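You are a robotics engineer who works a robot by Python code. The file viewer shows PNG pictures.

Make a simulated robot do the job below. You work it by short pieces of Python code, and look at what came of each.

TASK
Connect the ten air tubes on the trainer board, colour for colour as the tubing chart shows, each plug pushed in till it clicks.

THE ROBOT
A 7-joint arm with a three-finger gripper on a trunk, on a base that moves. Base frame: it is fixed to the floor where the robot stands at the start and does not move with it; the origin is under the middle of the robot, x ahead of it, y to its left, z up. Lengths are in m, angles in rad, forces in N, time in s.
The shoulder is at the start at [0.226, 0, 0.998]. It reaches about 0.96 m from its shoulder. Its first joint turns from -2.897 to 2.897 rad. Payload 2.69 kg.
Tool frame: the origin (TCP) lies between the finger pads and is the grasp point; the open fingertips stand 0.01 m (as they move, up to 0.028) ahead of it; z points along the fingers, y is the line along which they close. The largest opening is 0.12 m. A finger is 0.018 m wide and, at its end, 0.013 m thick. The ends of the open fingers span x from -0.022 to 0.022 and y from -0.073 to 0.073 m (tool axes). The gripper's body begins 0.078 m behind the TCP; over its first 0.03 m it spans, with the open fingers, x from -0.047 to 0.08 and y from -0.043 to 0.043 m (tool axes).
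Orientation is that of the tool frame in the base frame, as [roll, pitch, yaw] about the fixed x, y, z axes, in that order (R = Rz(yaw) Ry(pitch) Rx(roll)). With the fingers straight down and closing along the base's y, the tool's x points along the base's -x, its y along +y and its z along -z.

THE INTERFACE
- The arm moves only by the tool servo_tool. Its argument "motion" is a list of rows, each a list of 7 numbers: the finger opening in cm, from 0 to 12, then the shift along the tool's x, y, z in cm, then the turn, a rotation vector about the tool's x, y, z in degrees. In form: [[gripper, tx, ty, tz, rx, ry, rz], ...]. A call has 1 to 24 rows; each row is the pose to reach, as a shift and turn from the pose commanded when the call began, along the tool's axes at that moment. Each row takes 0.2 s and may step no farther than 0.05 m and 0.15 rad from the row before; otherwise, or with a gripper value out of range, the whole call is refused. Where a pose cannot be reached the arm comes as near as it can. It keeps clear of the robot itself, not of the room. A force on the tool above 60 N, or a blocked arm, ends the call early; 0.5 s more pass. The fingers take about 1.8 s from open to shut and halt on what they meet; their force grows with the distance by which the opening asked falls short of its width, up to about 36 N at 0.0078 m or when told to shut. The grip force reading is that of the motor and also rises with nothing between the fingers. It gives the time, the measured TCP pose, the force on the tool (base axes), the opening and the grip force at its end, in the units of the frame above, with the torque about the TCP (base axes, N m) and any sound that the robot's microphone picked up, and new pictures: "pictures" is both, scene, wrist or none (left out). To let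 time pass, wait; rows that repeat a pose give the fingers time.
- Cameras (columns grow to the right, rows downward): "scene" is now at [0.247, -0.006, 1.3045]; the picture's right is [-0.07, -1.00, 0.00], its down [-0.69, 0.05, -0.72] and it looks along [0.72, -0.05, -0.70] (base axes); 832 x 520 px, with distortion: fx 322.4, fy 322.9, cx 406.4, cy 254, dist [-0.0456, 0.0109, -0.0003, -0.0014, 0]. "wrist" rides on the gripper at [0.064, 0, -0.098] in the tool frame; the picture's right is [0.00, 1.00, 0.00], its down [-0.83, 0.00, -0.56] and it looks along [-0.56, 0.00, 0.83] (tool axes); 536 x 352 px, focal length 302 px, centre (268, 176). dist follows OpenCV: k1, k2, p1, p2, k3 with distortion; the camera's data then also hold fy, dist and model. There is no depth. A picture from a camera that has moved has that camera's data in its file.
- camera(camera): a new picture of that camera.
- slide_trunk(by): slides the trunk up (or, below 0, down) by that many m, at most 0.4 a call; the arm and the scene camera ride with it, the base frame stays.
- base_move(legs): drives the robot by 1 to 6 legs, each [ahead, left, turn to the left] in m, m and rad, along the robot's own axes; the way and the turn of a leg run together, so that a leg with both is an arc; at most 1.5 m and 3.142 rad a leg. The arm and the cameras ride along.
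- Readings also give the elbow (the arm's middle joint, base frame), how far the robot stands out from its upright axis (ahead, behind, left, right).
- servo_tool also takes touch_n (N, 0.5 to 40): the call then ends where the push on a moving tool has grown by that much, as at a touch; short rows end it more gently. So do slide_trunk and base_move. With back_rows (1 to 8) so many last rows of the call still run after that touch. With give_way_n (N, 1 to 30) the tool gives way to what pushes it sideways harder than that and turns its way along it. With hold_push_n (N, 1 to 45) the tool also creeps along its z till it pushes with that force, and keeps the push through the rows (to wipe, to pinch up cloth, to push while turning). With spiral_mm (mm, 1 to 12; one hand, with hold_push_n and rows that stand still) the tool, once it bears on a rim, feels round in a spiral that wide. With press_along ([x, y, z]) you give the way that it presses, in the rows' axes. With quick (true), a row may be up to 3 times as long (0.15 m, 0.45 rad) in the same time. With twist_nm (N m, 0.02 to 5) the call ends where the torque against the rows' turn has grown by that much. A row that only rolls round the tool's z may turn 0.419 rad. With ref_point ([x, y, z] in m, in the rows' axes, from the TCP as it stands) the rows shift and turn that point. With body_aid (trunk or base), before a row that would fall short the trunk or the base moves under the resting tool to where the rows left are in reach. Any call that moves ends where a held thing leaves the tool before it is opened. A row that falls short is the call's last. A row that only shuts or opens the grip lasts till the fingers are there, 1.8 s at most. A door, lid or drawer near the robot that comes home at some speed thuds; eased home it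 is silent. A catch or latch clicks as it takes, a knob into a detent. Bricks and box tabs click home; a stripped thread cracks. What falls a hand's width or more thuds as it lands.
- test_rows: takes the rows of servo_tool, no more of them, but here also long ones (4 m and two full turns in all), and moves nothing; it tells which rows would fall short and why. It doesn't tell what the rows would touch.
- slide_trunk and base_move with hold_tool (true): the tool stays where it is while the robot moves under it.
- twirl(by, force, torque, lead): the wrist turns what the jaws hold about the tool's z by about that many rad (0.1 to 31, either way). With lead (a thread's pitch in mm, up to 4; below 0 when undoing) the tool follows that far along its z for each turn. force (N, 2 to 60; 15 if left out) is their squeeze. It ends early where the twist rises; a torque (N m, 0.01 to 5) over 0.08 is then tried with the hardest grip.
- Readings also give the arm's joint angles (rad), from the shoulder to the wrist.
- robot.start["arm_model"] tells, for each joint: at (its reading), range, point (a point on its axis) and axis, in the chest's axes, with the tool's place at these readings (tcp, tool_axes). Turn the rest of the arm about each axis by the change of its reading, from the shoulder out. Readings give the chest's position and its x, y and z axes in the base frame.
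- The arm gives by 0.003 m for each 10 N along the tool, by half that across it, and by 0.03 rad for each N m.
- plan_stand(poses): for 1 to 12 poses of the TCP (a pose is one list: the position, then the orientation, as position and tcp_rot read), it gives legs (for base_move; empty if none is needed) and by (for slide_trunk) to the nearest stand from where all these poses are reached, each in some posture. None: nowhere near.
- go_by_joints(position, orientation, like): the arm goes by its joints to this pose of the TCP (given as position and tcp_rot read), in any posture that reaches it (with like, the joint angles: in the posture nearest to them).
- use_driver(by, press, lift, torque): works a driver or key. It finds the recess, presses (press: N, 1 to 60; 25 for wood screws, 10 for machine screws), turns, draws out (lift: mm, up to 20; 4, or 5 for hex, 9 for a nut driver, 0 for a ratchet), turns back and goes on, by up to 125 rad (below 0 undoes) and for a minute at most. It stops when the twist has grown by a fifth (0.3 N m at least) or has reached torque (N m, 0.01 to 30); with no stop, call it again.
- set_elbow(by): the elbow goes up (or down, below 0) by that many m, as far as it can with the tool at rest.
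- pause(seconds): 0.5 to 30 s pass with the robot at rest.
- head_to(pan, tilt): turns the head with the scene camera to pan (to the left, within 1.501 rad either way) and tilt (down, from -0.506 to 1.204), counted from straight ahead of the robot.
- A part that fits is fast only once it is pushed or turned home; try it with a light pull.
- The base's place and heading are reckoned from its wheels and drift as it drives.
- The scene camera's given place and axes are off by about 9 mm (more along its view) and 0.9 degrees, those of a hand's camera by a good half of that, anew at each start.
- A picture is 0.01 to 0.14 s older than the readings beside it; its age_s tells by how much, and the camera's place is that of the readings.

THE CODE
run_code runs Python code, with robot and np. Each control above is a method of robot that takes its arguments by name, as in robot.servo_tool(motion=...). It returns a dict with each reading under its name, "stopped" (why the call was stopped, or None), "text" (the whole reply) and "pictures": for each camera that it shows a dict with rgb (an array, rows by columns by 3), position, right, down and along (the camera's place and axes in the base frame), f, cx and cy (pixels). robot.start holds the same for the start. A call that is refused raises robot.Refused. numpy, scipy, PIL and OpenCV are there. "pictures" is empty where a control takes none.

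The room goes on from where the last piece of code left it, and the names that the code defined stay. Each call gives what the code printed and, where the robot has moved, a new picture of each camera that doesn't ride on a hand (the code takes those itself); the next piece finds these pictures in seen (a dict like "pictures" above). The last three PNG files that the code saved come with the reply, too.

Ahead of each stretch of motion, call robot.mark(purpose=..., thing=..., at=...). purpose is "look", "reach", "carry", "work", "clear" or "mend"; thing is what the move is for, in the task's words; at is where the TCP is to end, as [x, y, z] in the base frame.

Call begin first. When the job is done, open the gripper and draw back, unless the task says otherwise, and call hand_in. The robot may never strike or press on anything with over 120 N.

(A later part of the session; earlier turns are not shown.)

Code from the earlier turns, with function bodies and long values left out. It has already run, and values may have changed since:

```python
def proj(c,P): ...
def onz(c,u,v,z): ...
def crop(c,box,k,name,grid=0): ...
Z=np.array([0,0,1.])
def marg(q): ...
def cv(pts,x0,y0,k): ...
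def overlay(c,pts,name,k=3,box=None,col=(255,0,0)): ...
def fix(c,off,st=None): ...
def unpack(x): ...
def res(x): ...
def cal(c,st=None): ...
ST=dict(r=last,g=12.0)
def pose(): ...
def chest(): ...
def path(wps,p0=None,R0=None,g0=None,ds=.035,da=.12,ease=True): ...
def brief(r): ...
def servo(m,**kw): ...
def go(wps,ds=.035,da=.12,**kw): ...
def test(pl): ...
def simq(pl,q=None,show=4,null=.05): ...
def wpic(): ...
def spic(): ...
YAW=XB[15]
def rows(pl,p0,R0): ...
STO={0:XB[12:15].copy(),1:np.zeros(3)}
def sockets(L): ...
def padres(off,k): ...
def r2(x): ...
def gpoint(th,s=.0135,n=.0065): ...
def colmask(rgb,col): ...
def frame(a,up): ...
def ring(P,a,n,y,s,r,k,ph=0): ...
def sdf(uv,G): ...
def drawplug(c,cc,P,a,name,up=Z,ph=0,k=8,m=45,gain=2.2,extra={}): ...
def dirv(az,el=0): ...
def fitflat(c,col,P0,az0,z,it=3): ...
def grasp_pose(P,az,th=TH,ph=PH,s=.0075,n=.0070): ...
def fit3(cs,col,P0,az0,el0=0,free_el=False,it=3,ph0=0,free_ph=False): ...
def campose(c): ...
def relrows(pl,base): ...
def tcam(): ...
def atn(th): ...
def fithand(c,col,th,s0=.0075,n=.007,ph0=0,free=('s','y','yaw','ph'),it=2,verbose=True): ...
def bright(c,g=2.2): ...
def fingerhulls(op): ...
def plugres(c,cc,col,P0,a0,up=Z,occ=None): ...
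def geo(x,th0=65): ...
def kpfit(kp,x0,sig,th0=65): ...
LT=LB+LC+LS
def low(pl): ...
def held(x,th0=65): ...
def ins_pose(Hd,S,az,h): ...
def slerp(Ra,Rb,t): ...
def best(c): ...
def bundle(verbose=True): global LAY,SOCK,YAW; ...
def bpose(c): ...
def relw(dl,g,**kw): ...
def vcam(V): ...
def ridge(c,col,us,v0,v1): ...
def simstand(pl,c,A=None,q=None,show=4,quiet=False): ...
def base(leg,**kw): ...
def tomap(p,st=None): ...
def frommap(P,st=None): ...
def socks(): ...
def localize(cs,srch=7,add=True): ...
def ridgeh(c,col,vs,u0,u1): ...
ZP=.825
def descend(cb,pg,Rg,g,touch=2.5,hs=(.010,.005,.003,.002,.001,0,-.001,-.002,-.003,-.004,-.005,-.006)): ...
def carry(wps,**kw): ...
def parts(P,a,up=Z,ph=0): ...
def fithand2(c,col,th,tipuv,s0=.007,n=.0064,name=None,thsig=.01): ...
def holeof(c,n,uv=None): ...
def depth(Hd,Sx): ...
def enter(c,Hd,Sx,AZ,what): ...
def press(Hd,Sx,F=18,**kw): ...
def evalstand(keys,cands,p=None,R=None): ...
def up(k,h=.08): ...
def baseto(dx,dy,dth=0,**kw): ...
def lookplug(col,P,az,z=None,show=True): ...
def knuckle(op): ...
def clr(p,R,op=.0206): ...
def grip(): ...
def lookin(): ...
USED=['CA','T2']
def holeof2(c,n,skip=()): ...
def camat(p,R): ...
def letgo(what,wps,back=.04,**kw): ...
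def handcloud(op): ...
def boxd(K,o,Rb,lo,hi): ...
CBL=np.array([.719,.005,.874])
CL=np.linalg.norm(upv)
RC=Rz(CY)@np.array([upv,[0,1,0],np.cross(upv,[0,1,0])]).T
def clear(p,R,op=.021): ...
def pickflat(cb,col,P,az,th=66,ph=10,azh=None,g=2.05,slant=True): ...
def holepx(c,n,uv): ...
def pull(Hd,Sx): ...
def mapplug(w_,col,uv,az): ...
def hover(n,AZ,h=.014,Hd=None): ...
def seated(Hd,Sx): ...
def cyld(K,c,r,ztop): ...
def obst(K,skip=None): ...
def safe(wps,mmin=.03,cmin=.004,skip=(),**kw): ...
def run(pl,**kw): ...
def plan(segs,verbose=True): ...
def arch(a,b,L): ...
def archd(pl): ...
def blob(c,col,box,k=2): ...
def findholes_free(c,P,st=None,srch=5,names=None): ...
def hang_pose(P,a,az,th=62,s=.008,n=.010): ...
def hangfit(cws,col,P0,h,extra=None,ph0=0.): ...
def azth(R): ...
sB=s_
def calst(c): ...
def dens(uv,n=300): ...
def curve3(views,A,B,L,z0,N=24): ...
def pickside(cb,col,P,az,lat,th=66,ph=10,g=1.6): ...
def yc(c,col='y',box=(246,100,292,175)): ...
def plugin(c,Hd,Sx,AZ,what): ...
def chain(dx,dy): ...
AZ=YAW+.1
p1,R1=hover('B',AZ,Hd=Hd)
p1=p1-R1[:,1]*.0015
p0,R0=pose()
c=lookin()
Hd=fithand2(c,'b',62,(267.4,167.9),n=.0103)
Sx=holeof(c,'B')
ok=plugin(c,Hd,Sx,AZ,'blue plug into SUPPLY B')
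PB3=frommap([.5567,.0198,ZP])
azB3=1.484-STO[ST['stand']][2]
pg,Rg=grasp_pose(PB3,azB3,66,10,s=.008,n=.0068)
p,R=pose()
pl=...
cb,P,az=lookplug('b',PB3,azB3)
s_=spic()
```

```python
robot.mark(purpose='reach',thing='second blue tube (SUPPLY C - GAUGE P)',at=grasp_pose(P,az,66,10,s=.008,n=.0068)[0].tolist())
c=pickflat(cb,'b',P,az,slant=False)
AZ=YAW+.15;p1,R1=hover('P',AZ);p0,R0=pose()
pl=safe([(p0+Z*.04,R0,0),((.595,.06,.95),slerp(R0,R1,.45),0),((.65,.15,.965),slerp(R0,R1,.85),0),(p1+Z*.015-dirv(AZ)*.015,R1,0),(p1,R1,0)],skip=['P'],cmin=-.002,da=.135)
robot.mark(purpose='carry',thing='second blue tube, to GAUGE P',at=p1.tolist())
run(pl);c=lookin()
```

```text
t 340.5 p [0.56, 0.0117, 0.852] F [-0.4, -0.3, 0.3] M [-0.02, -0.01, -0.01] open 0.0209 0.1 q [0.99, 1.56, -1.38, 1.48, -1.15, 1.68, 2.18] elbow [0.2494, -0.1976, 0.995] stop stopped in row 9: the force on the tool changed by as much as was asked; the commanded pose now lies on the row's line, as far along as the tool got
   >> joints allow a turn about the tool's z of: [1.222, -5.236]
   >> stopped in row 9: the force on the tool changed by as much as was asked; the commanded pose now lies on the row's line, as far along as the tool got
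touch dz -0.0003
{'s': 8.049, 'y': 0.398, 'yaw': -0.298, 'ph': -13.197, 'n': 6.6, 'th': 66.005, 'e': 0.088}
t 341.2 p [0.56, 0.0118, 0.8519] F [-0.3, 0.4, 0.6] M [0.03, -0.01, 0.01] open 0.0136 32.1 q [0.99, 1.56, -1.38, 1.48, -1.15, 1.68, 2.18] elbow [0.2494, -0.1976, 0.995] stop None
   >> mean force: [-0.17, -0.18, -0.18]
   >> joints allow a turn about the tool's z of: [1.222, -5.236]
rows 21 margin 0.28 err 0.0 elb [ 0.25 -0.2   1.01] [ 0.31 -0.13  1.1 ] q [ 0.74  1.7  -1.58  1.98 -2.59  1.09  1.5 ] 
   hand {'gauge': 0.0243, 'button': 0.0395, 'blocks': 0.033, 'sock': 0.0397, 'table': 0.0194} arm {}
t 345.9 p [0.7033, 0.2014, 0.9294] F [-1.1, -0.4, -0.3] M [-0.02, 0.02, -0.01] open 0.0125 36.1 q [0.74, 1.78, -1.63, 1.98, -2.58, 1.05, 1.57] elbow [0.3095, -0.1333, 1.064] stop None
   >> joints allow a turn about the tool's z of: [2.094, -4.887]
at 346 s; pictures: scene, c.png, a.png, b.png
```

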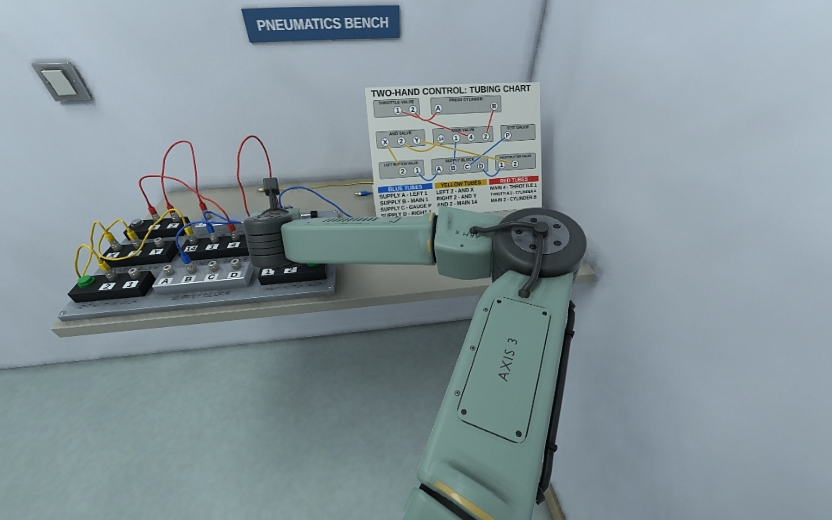

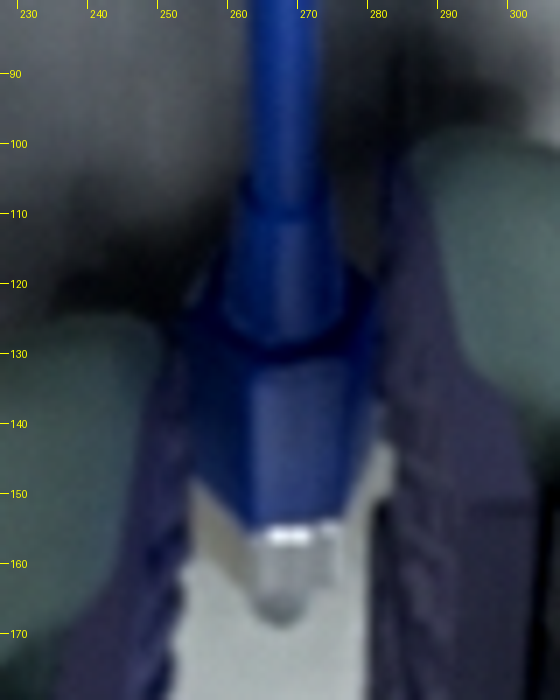

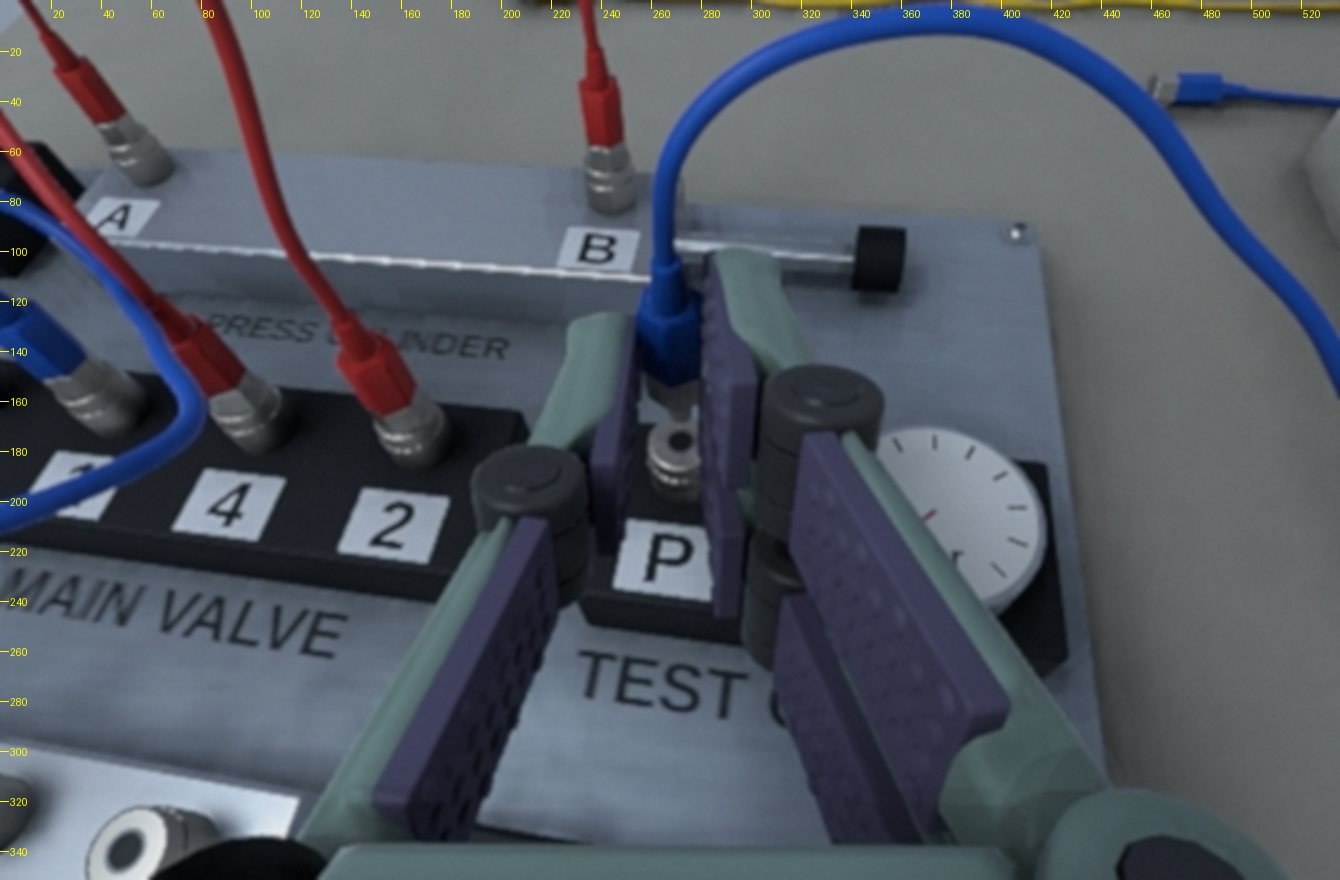

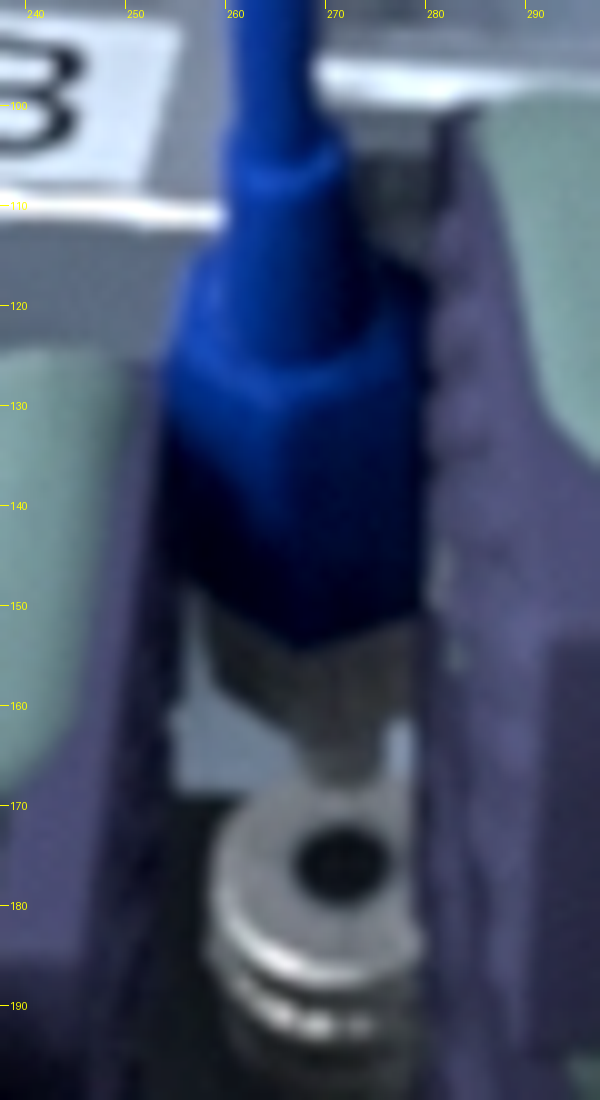

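```python
cP=c
Hd=fithand2(c,'b',66,(271.6,168.6),n=.0064);Sx=holeof(c,'P')
ok=plugin(c,Hd,Sx,AZ,'blue plug into GAUGE P')
print(ok and seated(Hd,Sx))
s_=spic();cs=cal(s_);crop(bright(s_,1.4),(300,170,480,320),6,'a.png',10)
```

```text
{'s': 7.64, 'y': -0.06, 'yaw': 4.09, 'ph': -17.52, 'n': 6.4, 'th': 66.33} tipres [-0.  -0.1]
hole [271.6 176.1] map [272.6 178.2] d [0.0015 0.0007 0.    ]
t 346.8 p [0.7073, 0.2013, 0.919] F [-0.2, -0.3, -0.6] M [-0.01, -0.02, -0.01] open 0.0125 35.6 q [0.73, 1.76, -1.64, 1.97, -2.6, 1.05, 1.58] elbow [0.3141, -0.1304, 1.0579] stop None
   >> joints allow a turn about the tool's z of: [2.094, -4.887]
t 349.3 p [0.7067, 0.2024, 0.9075] F [0.8, -0.2, -0.3] M [-0.01, -0.05, 0.01] open 0.0125 35.7 q [0.73, 1.73, -1.66, 1.97, -2.63, 1.06, 1.58] elbow [0.3168, -0.1298, 1.0472] stop stopped in row 10: the force on the tool changed by as much as was asked; the commanded pose now lies on the row's line, as far along as the tool got
   >> joints allow a turn about the tool's z of: [2.094, -5.061]
   >> stopped in row 10: the force on the tool changed by as much as was asked; the commanded pose now lies on the row's line, as far along as the tool got
tip [ 0.0007 -0.0007 -0.0058]
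t 350.5 p [0.7071, 0.2012, 0.9007] F [1.8, -0.5, 12.7] M [0.01, -0.41, -0.03] open 0.0125 35.7 q [0.73, 1.7, -1.67, 1.98, -2.68, 1.06, 1.59] elbow [0.3155, -0.129, 1.0413] stop None
   >> mean force: [-0.35, -0.62, 8.96]
   >> joints allow a turn about the tool's z of: [2.094, -5.061]
   >> heard: snap
tip [ 0.0017 -0.002  -0.0121]
t 351.4 p [0.7065, 0.2006, 0.9023] F [0.1, 0.6, -2.5] M [-0.04, 0.0, -0.01] open 0.0125 36.2 q [0.73, 1.72, -1.66, 1.97, -2.64, 1.06, 1.57] elbow [0.3167, -0.1324, 1.0437] stop None
   >> mean force: [-0.93, 0.41, -1.33]
   >> joints allow a turn about the tool's z of: [2.094, -5.061]
tip [ 0.0003 -0.0027 -0.0111]
seat -0.0111 pull -1.33
True
at 351 s; pictures: scene, c.png, a.png
```

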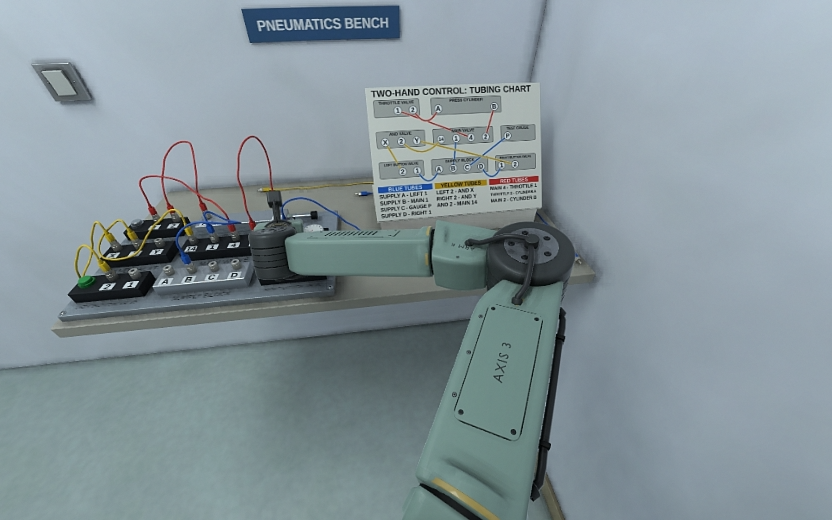

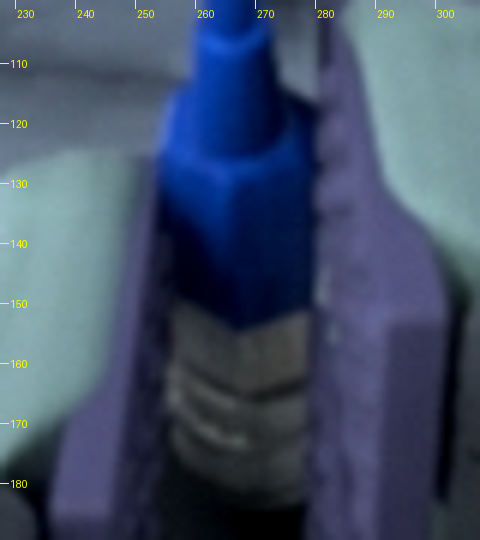

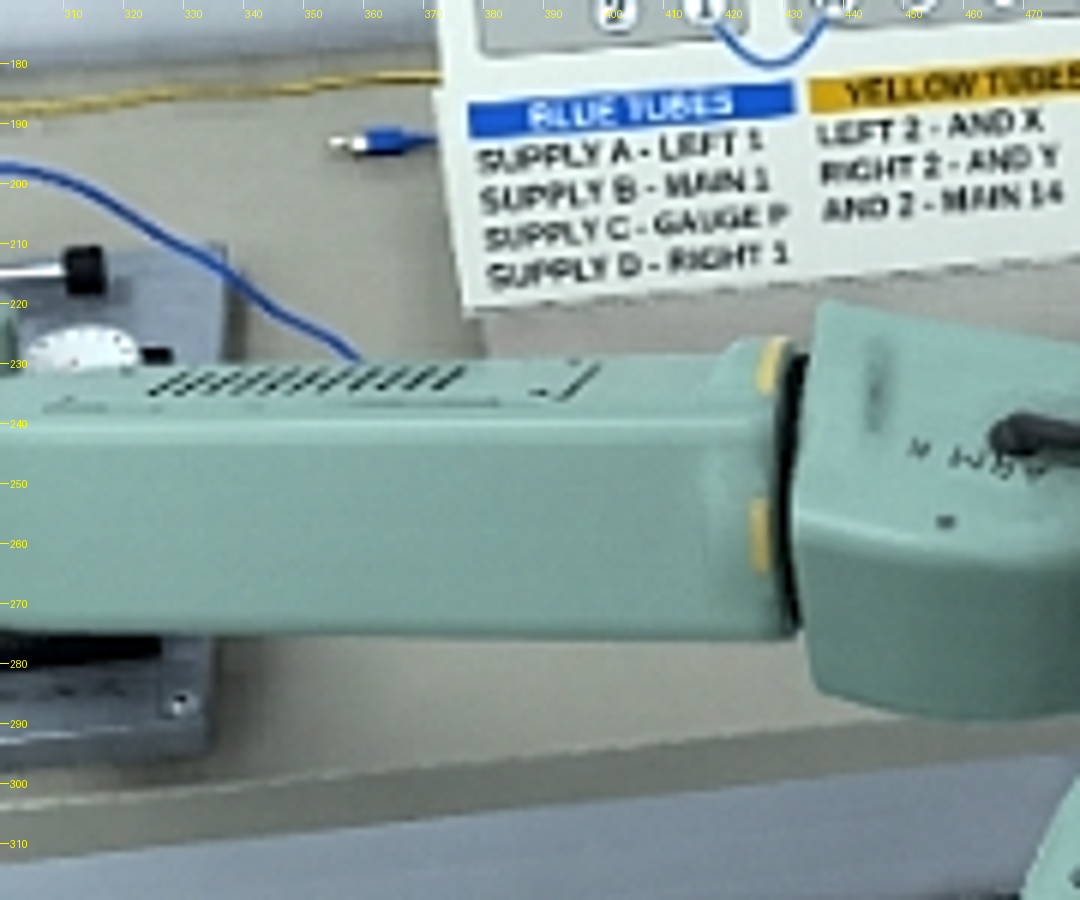

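```python
USED.append('P')
Pg=np.array([.63,-.045,ZP]);azg=-1.95
pg,Rg=grasp_pose(Pg,azg,66,10,s=.008,n=.0068);p,R=pose()
pl=letgo('blue plug in GAUGE P',[((.615,.13,.975),slerp(R,Rg,.3),2.2),((.605,.02,.975),slerp(R,Rg,.75),2.05),(pg+Z*.07,Rg,2.05)],skip=['P'],da=.135)
robot.mark(purpose='reach',thing='second blue tube, other plug (for SUPPLY C)',at=pg.tolist())
run(pl);c=wpic();crop(c,(0,0,536,352),2.5,'a.png',20)
```

```text
rows 17 margin 0.19 err 0.0 elb [ 0.23 -0.18  1.05] [ 0.31 -0.11  1.14] q [ 0.71  1.94 -1.65  1.39 -1.58  1.81 -0.62] 
   hand {'gauge': 0.0103, 'button': 0.0223, 'blocks': 0.0157, 'sock': 0.0286} arm {}
t 352.2 p [0.7065, 0.2006, 0.9025] F [0.0, 1.2, -0.1] M [0.0, 0.02, -0.01] open 0.0235 0.0 q [0.73, 1.72, -1.66, 1.97, -2.64, 1.06, 1.57] elbow [0.3167, -0.1324, 1.0437] stop None
   >> joints allow a turn about the tool's z of: [2.094, -5.061]
t 356.0 p [0.6266, -0.0426, 0.9219] F [0.2, -0.1, 0.1] M [0.03, 0.0, -0.03] open 0.021 0.0 q [0.7, 1.94, -1.66, 1.38, -1.58, 1.81, -0.62] elbow [0.3072, -0.1083, 1.1221] stop None
   >> joints allow a turn about the tool's z of: [3.665, -2.269]
at 356 s; pictures: scene, a.png
```

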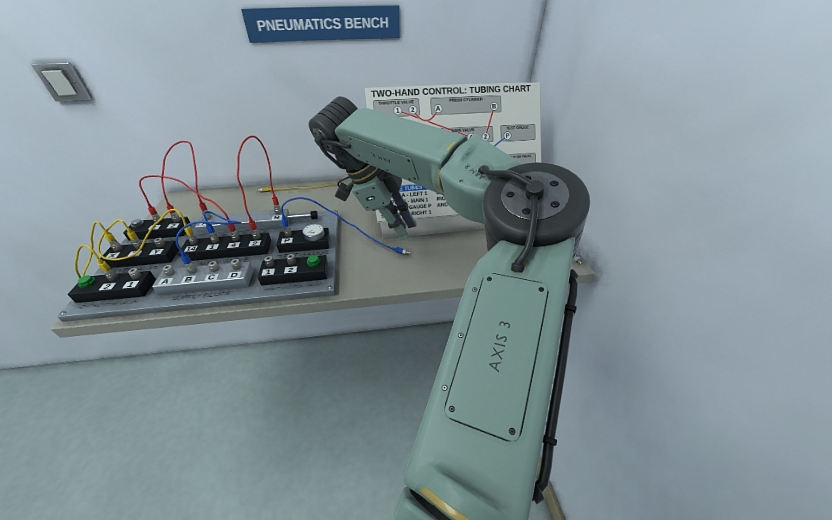

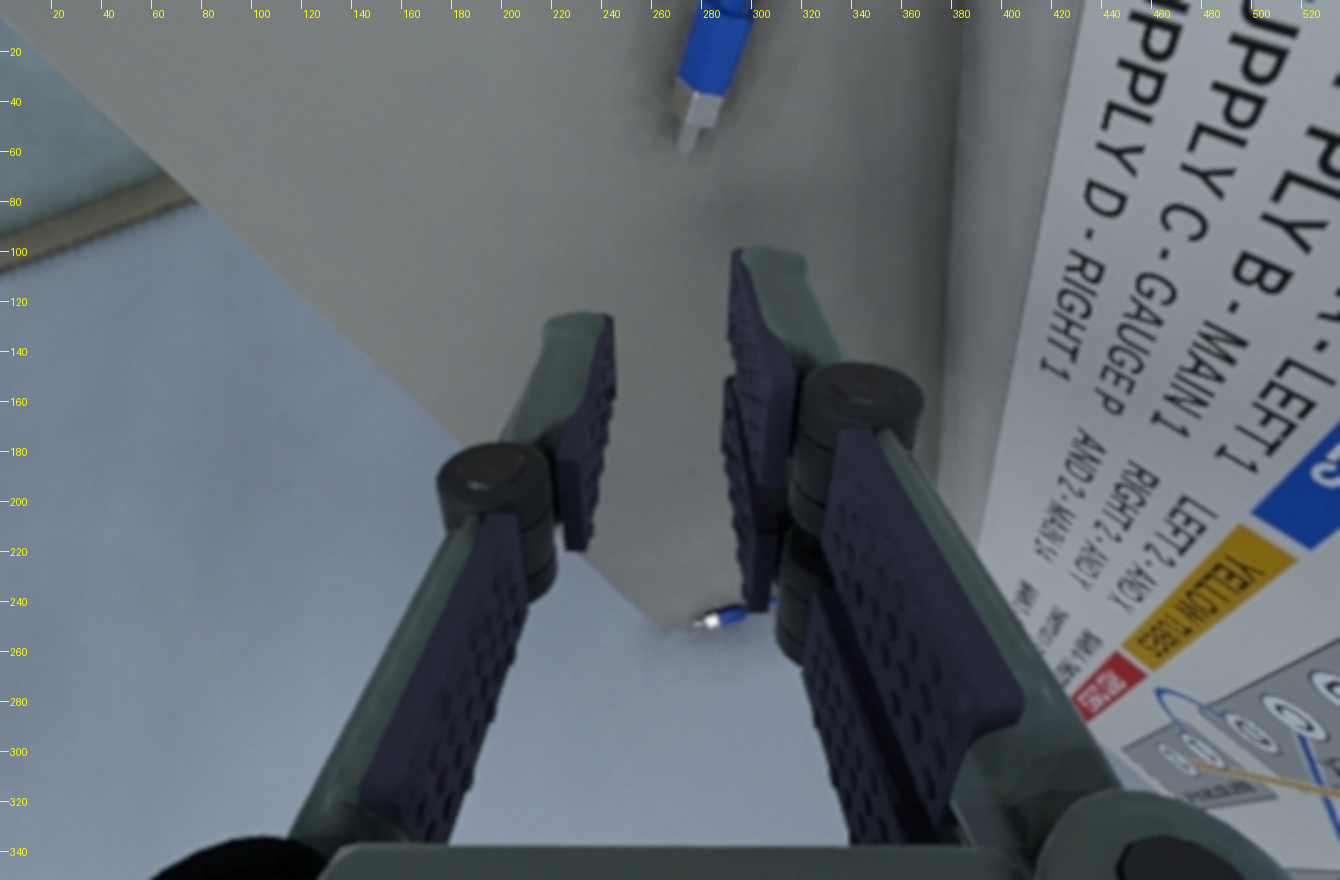

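```python
cc=cal(best(c));cB4a=c
Pt=onz(cc,274.5,59,ZP);Pr=onz(cc,289.5,3,ZP);az=np.arctan2(*(Pt-Pr)[1::-1]);print(Pr,Pt,np.linalg.norm(Pt-Pr),az)
Pg=Pt-LT*dirv(az);pg,Rg=grasp_pose(Pg,az,66,10,s=.008,n=.0068)
pl=safe([(pg+Z*.022,Rg,2.05)],ds=.02)
robot.mark(purpose='reach',thing='second blue tube, other plug (for SUPPLY C)',at=pg.tolist())
run(pl);cb,P,az=lookplug('b',Pg,az)
```

```text
[ 0.6586 -0.0394  0.825 ] [ 0.6389 -0.069   0.825 ] 0.03556215912251826 -2.1580264239545057
rows 5 margin 0.19 err 0.0 elb [ 0.31 -0.11  1.09] [ 0.34 -0.08  1.12] q [ 0.56  1.86 -1.75  1.17 -1.58  1.81 -0.49] 
   hand {'chart': 0.0193, 'foot': 0.0262, 'table': 0.0225} arm {}
t 357.4 p [0.6538, -0.0343, 0.8737] F [-0.8, 0.6, -0.3] M [-0.01, 0.01, 0.01] open 0.021 0.0 q [0.56, 1.85, -1.74, 1.16, -1.59, 1.83, -0.49] elbow [0.3482, -0.0758, 1.0864] stop None
   >> joints allow a turn about the tool's z of: [3.491, -2.443]
plug [ 0.6595 -0.0385  0.825 ] -2.227 e 0.061
at 357 s; pictures: scene, a.png, b.png
```

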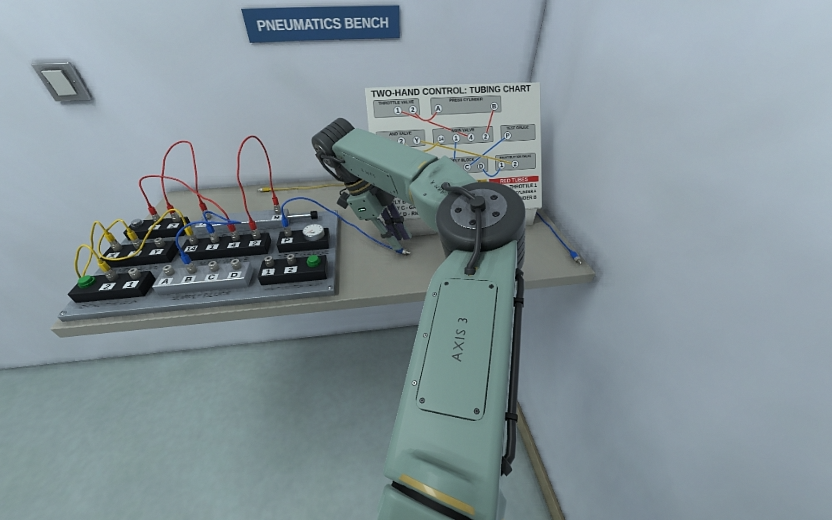

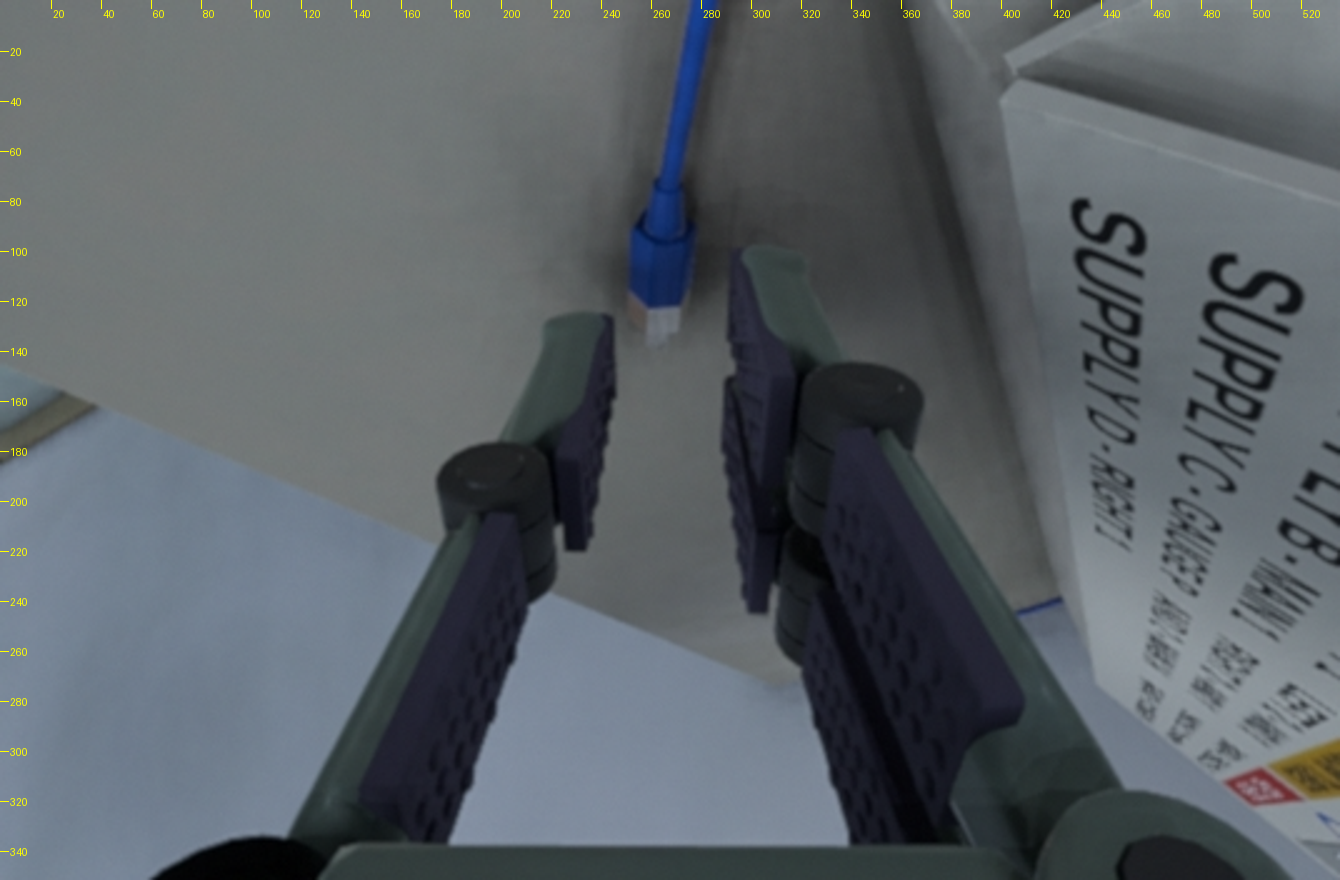

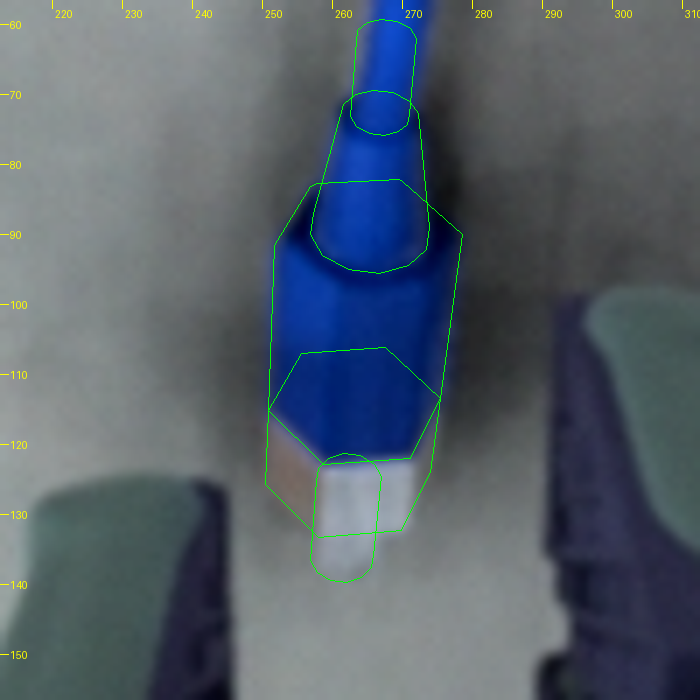

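```python
cc=cal(cb)
print('chart corner px',proj(cc,frommap(CBL)),'seen (401,40)')
for azh in (-2.227,-2.15,-2.1):
  for ph in (10,13):
    pg,Rg=grasp_pose(P+.005*dirv(az),azh,66,ph,s=.013,n=.0068);cl=clear(pg,Rg);print(azh,ph,cl['chart'],cl['foot'])
K=pg+handcloud(.021)@Rg.T;dd=boxd(np.array([tomap(k) for k in K]),CBL,RC,[0,-.425,-.005],[CL,0,0]);print(handcloud(.021)[dd.argsort()[:4]])
```

```text
chart corner px [[398.0792  34.3255]] seen (401,40)
-2.227 10 0.0145 0.0175
-2.227 13 0.017 0.0192
-2.15 10 0.0162 0.0186
-2.15 13 0.0185 0.0204
-2.1 10 0.0174 0.0195
-2.1 13 0.0196 0.0213
[[ 0.0238  0.0315 -0.024 ]
 [ 0.0238  0.0315 -0.033 ]
 [ 0.0238  0.0315 -0.015 ]
 [ 0.013   0.0315 -0.024 ]]
at 357 s; pictures: none, as the robot has not moved
```

```python
robot.mark(purpose='reach',thing='second blue tube, other plug (for SUPPLY C)',at=grasp_pose(P,az,66,10,s=.008,n=.0068)[0].tolist())
c=pickflat(cb,'b',P,az,azh=-2.17,slant=False)
AZ=YAW+.1;p1,R1=hover('C',AZ);p0,R0=pose()
pl=safe([(p0+[-.008,0,.045],R0,0),((.61,.04,1.0),slerp(R0,R1,.35),0),((.585,.19,1.07),slerp(R0,R1,.75),0),((.59,.32,1.02),R1,0),(p1+Z*.02-dirv(AZ)*.012,R1,0),(p1,R1,0)],skip=['C'],cmin=-.002,da=.135,mmin=0)
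robot.mark(purpose='carry',thing='second blue tube, other plug to SUPPLY C',at=p1.tolist())
run(pl);c=lookin()
```

```text
t 359.8 p [0.6557, -0.0382, 0.8519] F [0.6, -0.6, 1.0] M [0.02, 0.02, 0.0] open 0.021 0.2 q [0.56, 1.82, -1.76, 1.17, -1.61, 1.8, -0.47] elbow [0.347, -0.0805, 1.0765] stop stopped in row 9: the force on the tool changed by as much as was asked; the commanded pose now lies on the row's line, as far along as the tool got
   >> joints allow a turn about the tool's z of: [3.491, -2.443]
   >> stopped in row 9: the force on the tool changed by as much as was asked; the commanded pose now lies on the row's line, as far along as the tool got
touch dz -0.0004
{'s': 8.223, 'y': -0.513, 'yaw': -3.174, 'ph': -10.0, 'n': 6.6, 'th': 66.005, 'e': 0.092}
t 361.0 p [0.6554, -0.0386, 0.8532] F [0.1, -0.1, 2.2] M [-0.04, -0.03, 0.02] open 0.0128 36.0 q [0.57, 1.83, -1.76, 1.18, -1.61, 1.79, -0.46] elbow [0.3455, -0.0784, 1.0773] stop None
   >> mean force: [0.06, -0.41, 0.59]
   >> joints allow a turn about the tool's z of: [3.491, -2.443]
rows 20 margin 0.17 err 0.0 elb [ 0.25 -0.15  1.07] [ 0.38 -0.02  1.14] q [ 0.37  1.8  -1.63  2.07 -2.55  1.5   1.79] 
   hand {'chart': 0.0228, 'foot': 0.0289, 'blocks': 0.033, 'sock': 0.0258, 'plugs': 0.0202, 'table': 0.0193} arm {}
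t 365.5 p [0.6176, 0.3495, 0.9274] F [-0.2, 0.0, -0.5] M [-0.01, 0.02, -0.01] open 0.0128 35.9 q [0.37, 1.78, -1.61, 2.06, -2.55, 1.5, 1.77] elbow [0.3766, -0.0168, 1.0667] stop None
   >> joints allow a turn about the tool's z of: [1.571, -5.061]
at 366 s; pictures: scene, c.png, a.png, b.png
```

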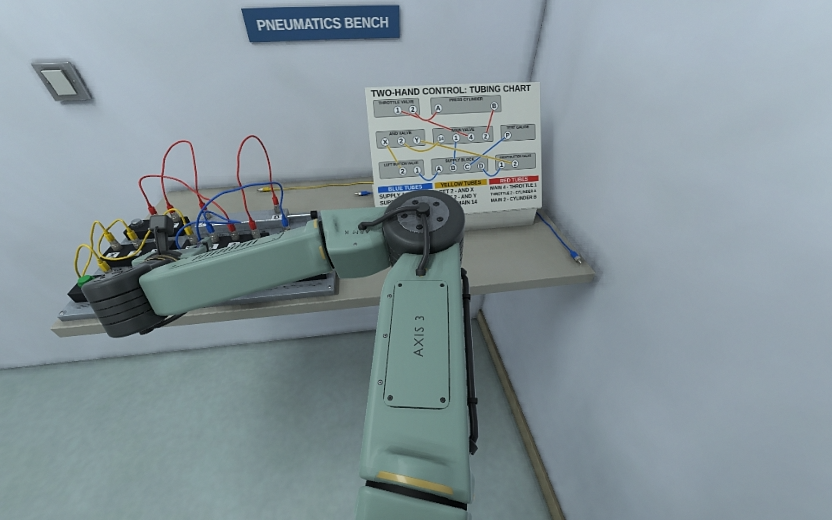

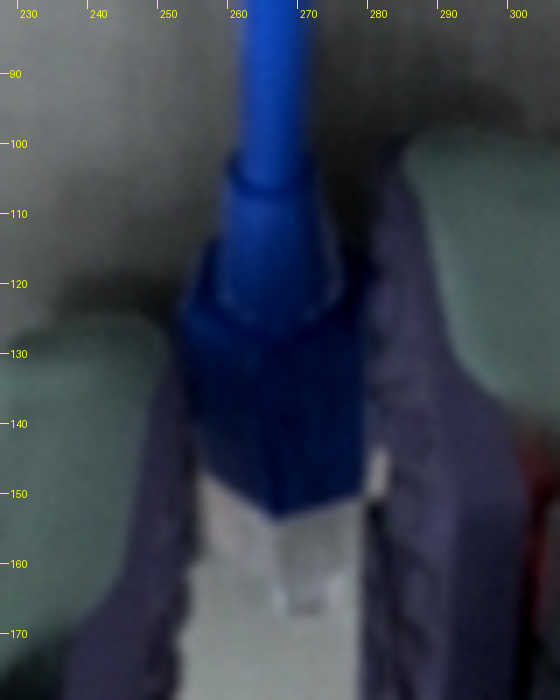

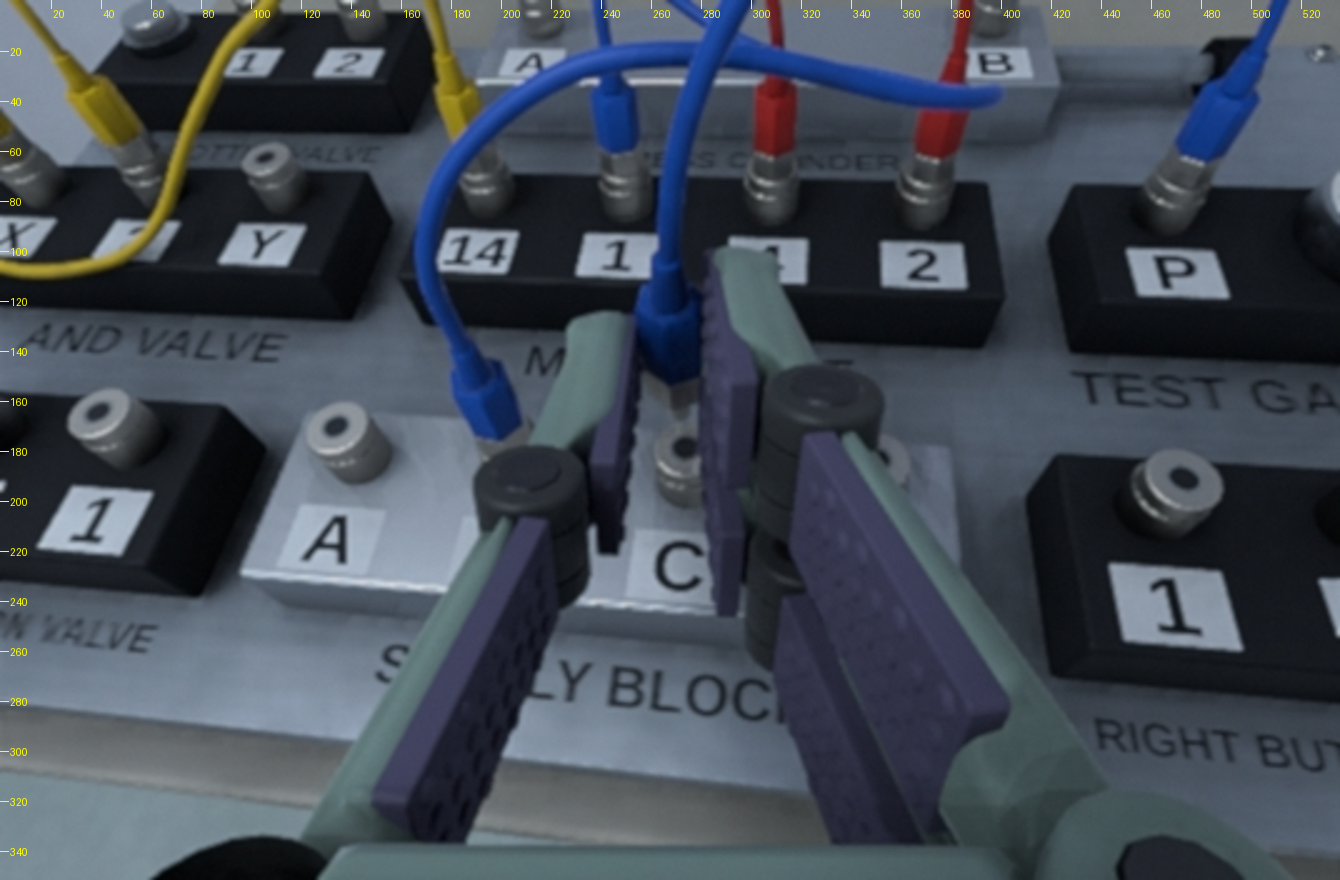

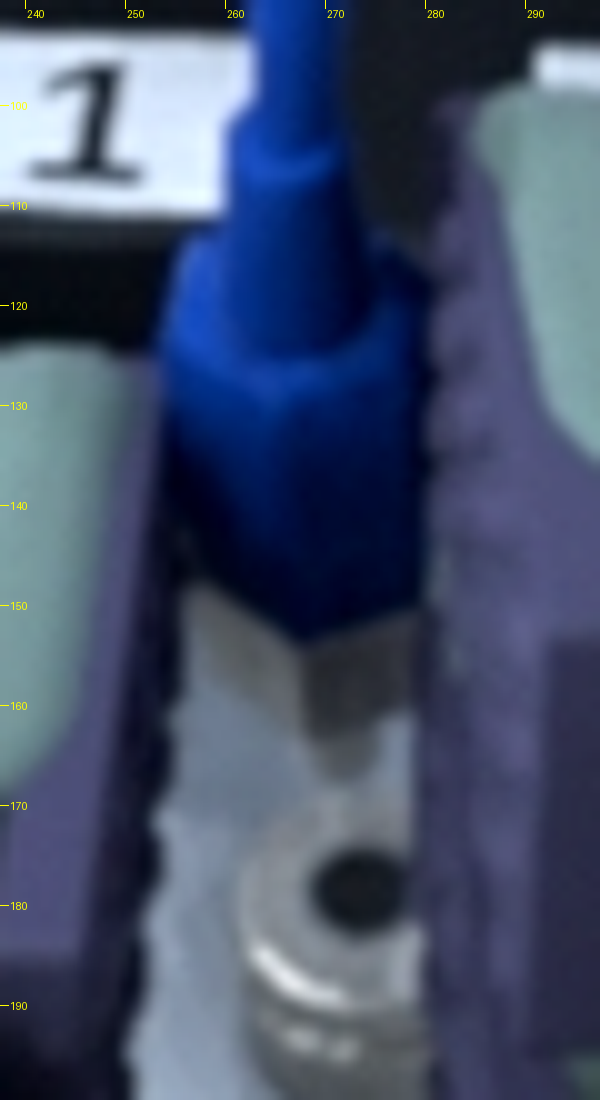

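```python
Hd=fithand2(c,'b',66,(271.6,167.9),n=.0062);Sx=holepx(c,'C',(273.7,178.6))
ok=plugin(c,Hd,Sx,AZ,'blue plug into SUPPLY C')
print(ok and seated(Hd,Sx))
```

```text
{'s': 6.66, 'y': -0.02, 'yaw': 3.99, 'ph': -12.02, 'n': 6.2, 'th': 66.9} tipres [-0.  -0.1]
map px [273.8 180.3] d [0.0012 0.     0.    ]
t 368.6 p [0.6162, 0.3478, 0.9065] F [-0.2, -0.1, 0.2] M [0.0, -0.04, -0.04] open 0.0126 35.3 q [0.36, 1.75, -1.67, 2.07, -2.64, 1.51, 1.81] elbow [0.3801, -0.0164, 1.0565] stop stopped in row 13: the force on the tool changed by as much as was asked; the commanded pose now lies on the row's line, as far along as the tool got
   >> joints allow a turn about the tool's z of: [1.571, -5.061]
   >> stopped in row 13: the force on the tool changed by as much as was asked; the commanded pose now lies on the row's line, as far along as the tool got
tip [-0.0005 -0.0014 -0.0054]
t 370.1 p [0.6162, 0.3498, 0.9012] F [-1.7, 0.9, 12.7] M [0.0, -0.32, 0.0] open 0.0126 36.2 q [0.36, 1.74, -1.69, 2.07, -2.67, 1.51, 1.82] elbow [0.3803, -0.0131, 1.0475] stop None
   >> mean force: [-1.42, 0.11, 10.17]
   >> joints allow a turn about the tool's z of: [1.396, -5.061]
   >> heard: snap
tip [-0.      0.0006 -0.0103]
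t 370.9 p [0.6162, 0.3492, 0.901] F [-1.8, 0.7, -4.5] M [0.01, 0.19, -0.02] open 0.0126 36.1 q [0.36, 1.74, -1.67, 2.07, -2.64, 1.51, 1.81] elbow [0.3818, -0.0158, 1.0479] stop None
   >> mean force: [-1.4, 0.09, -3.39]
   >> joints allow a turn about the tool's z of: [1.396, -5.061]
tip [-0.0009 -0.     -0.0112]
seat -0.0112 pull -3.39
True
at 371 s; pictures: scene, c.png
```

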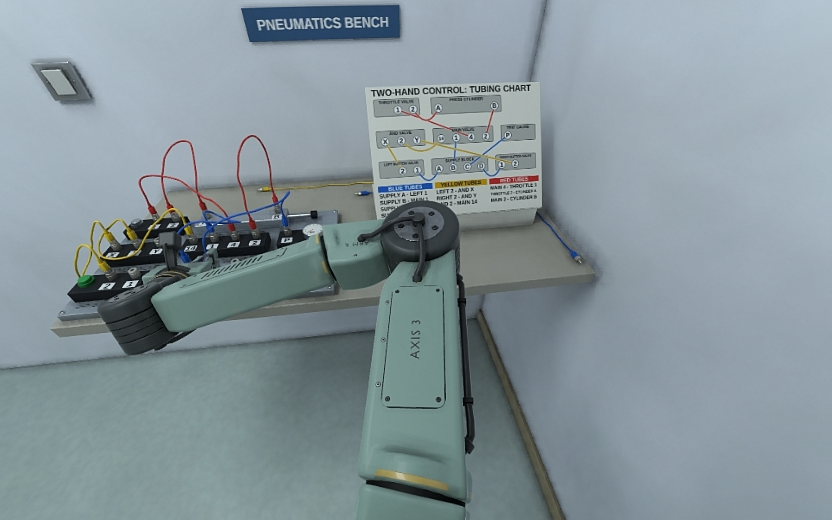

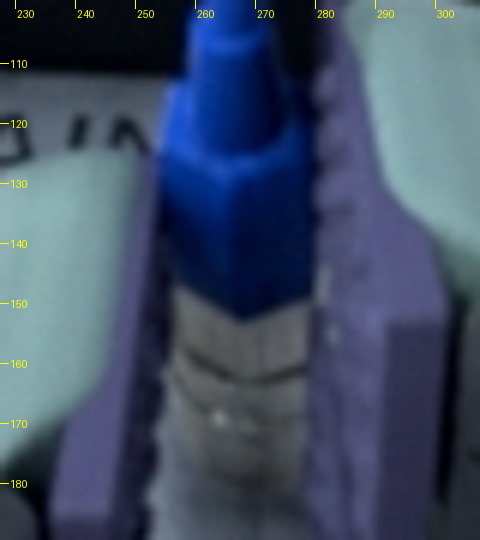

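```python
USED.append('C')
s_=spic();cs=cal(s_)
crop(bright(s_,1.4),(520,200,620,300),10,'a.png',10)
crop(bright(cB4a,1.8),(230,215,330,275),12,'b.png',10)
crop(bright(sB,1.5),(630,270,760,400),8,'c.png',10)
```

```text
at 371 s; pictures: a.png, b.png, c.png
```

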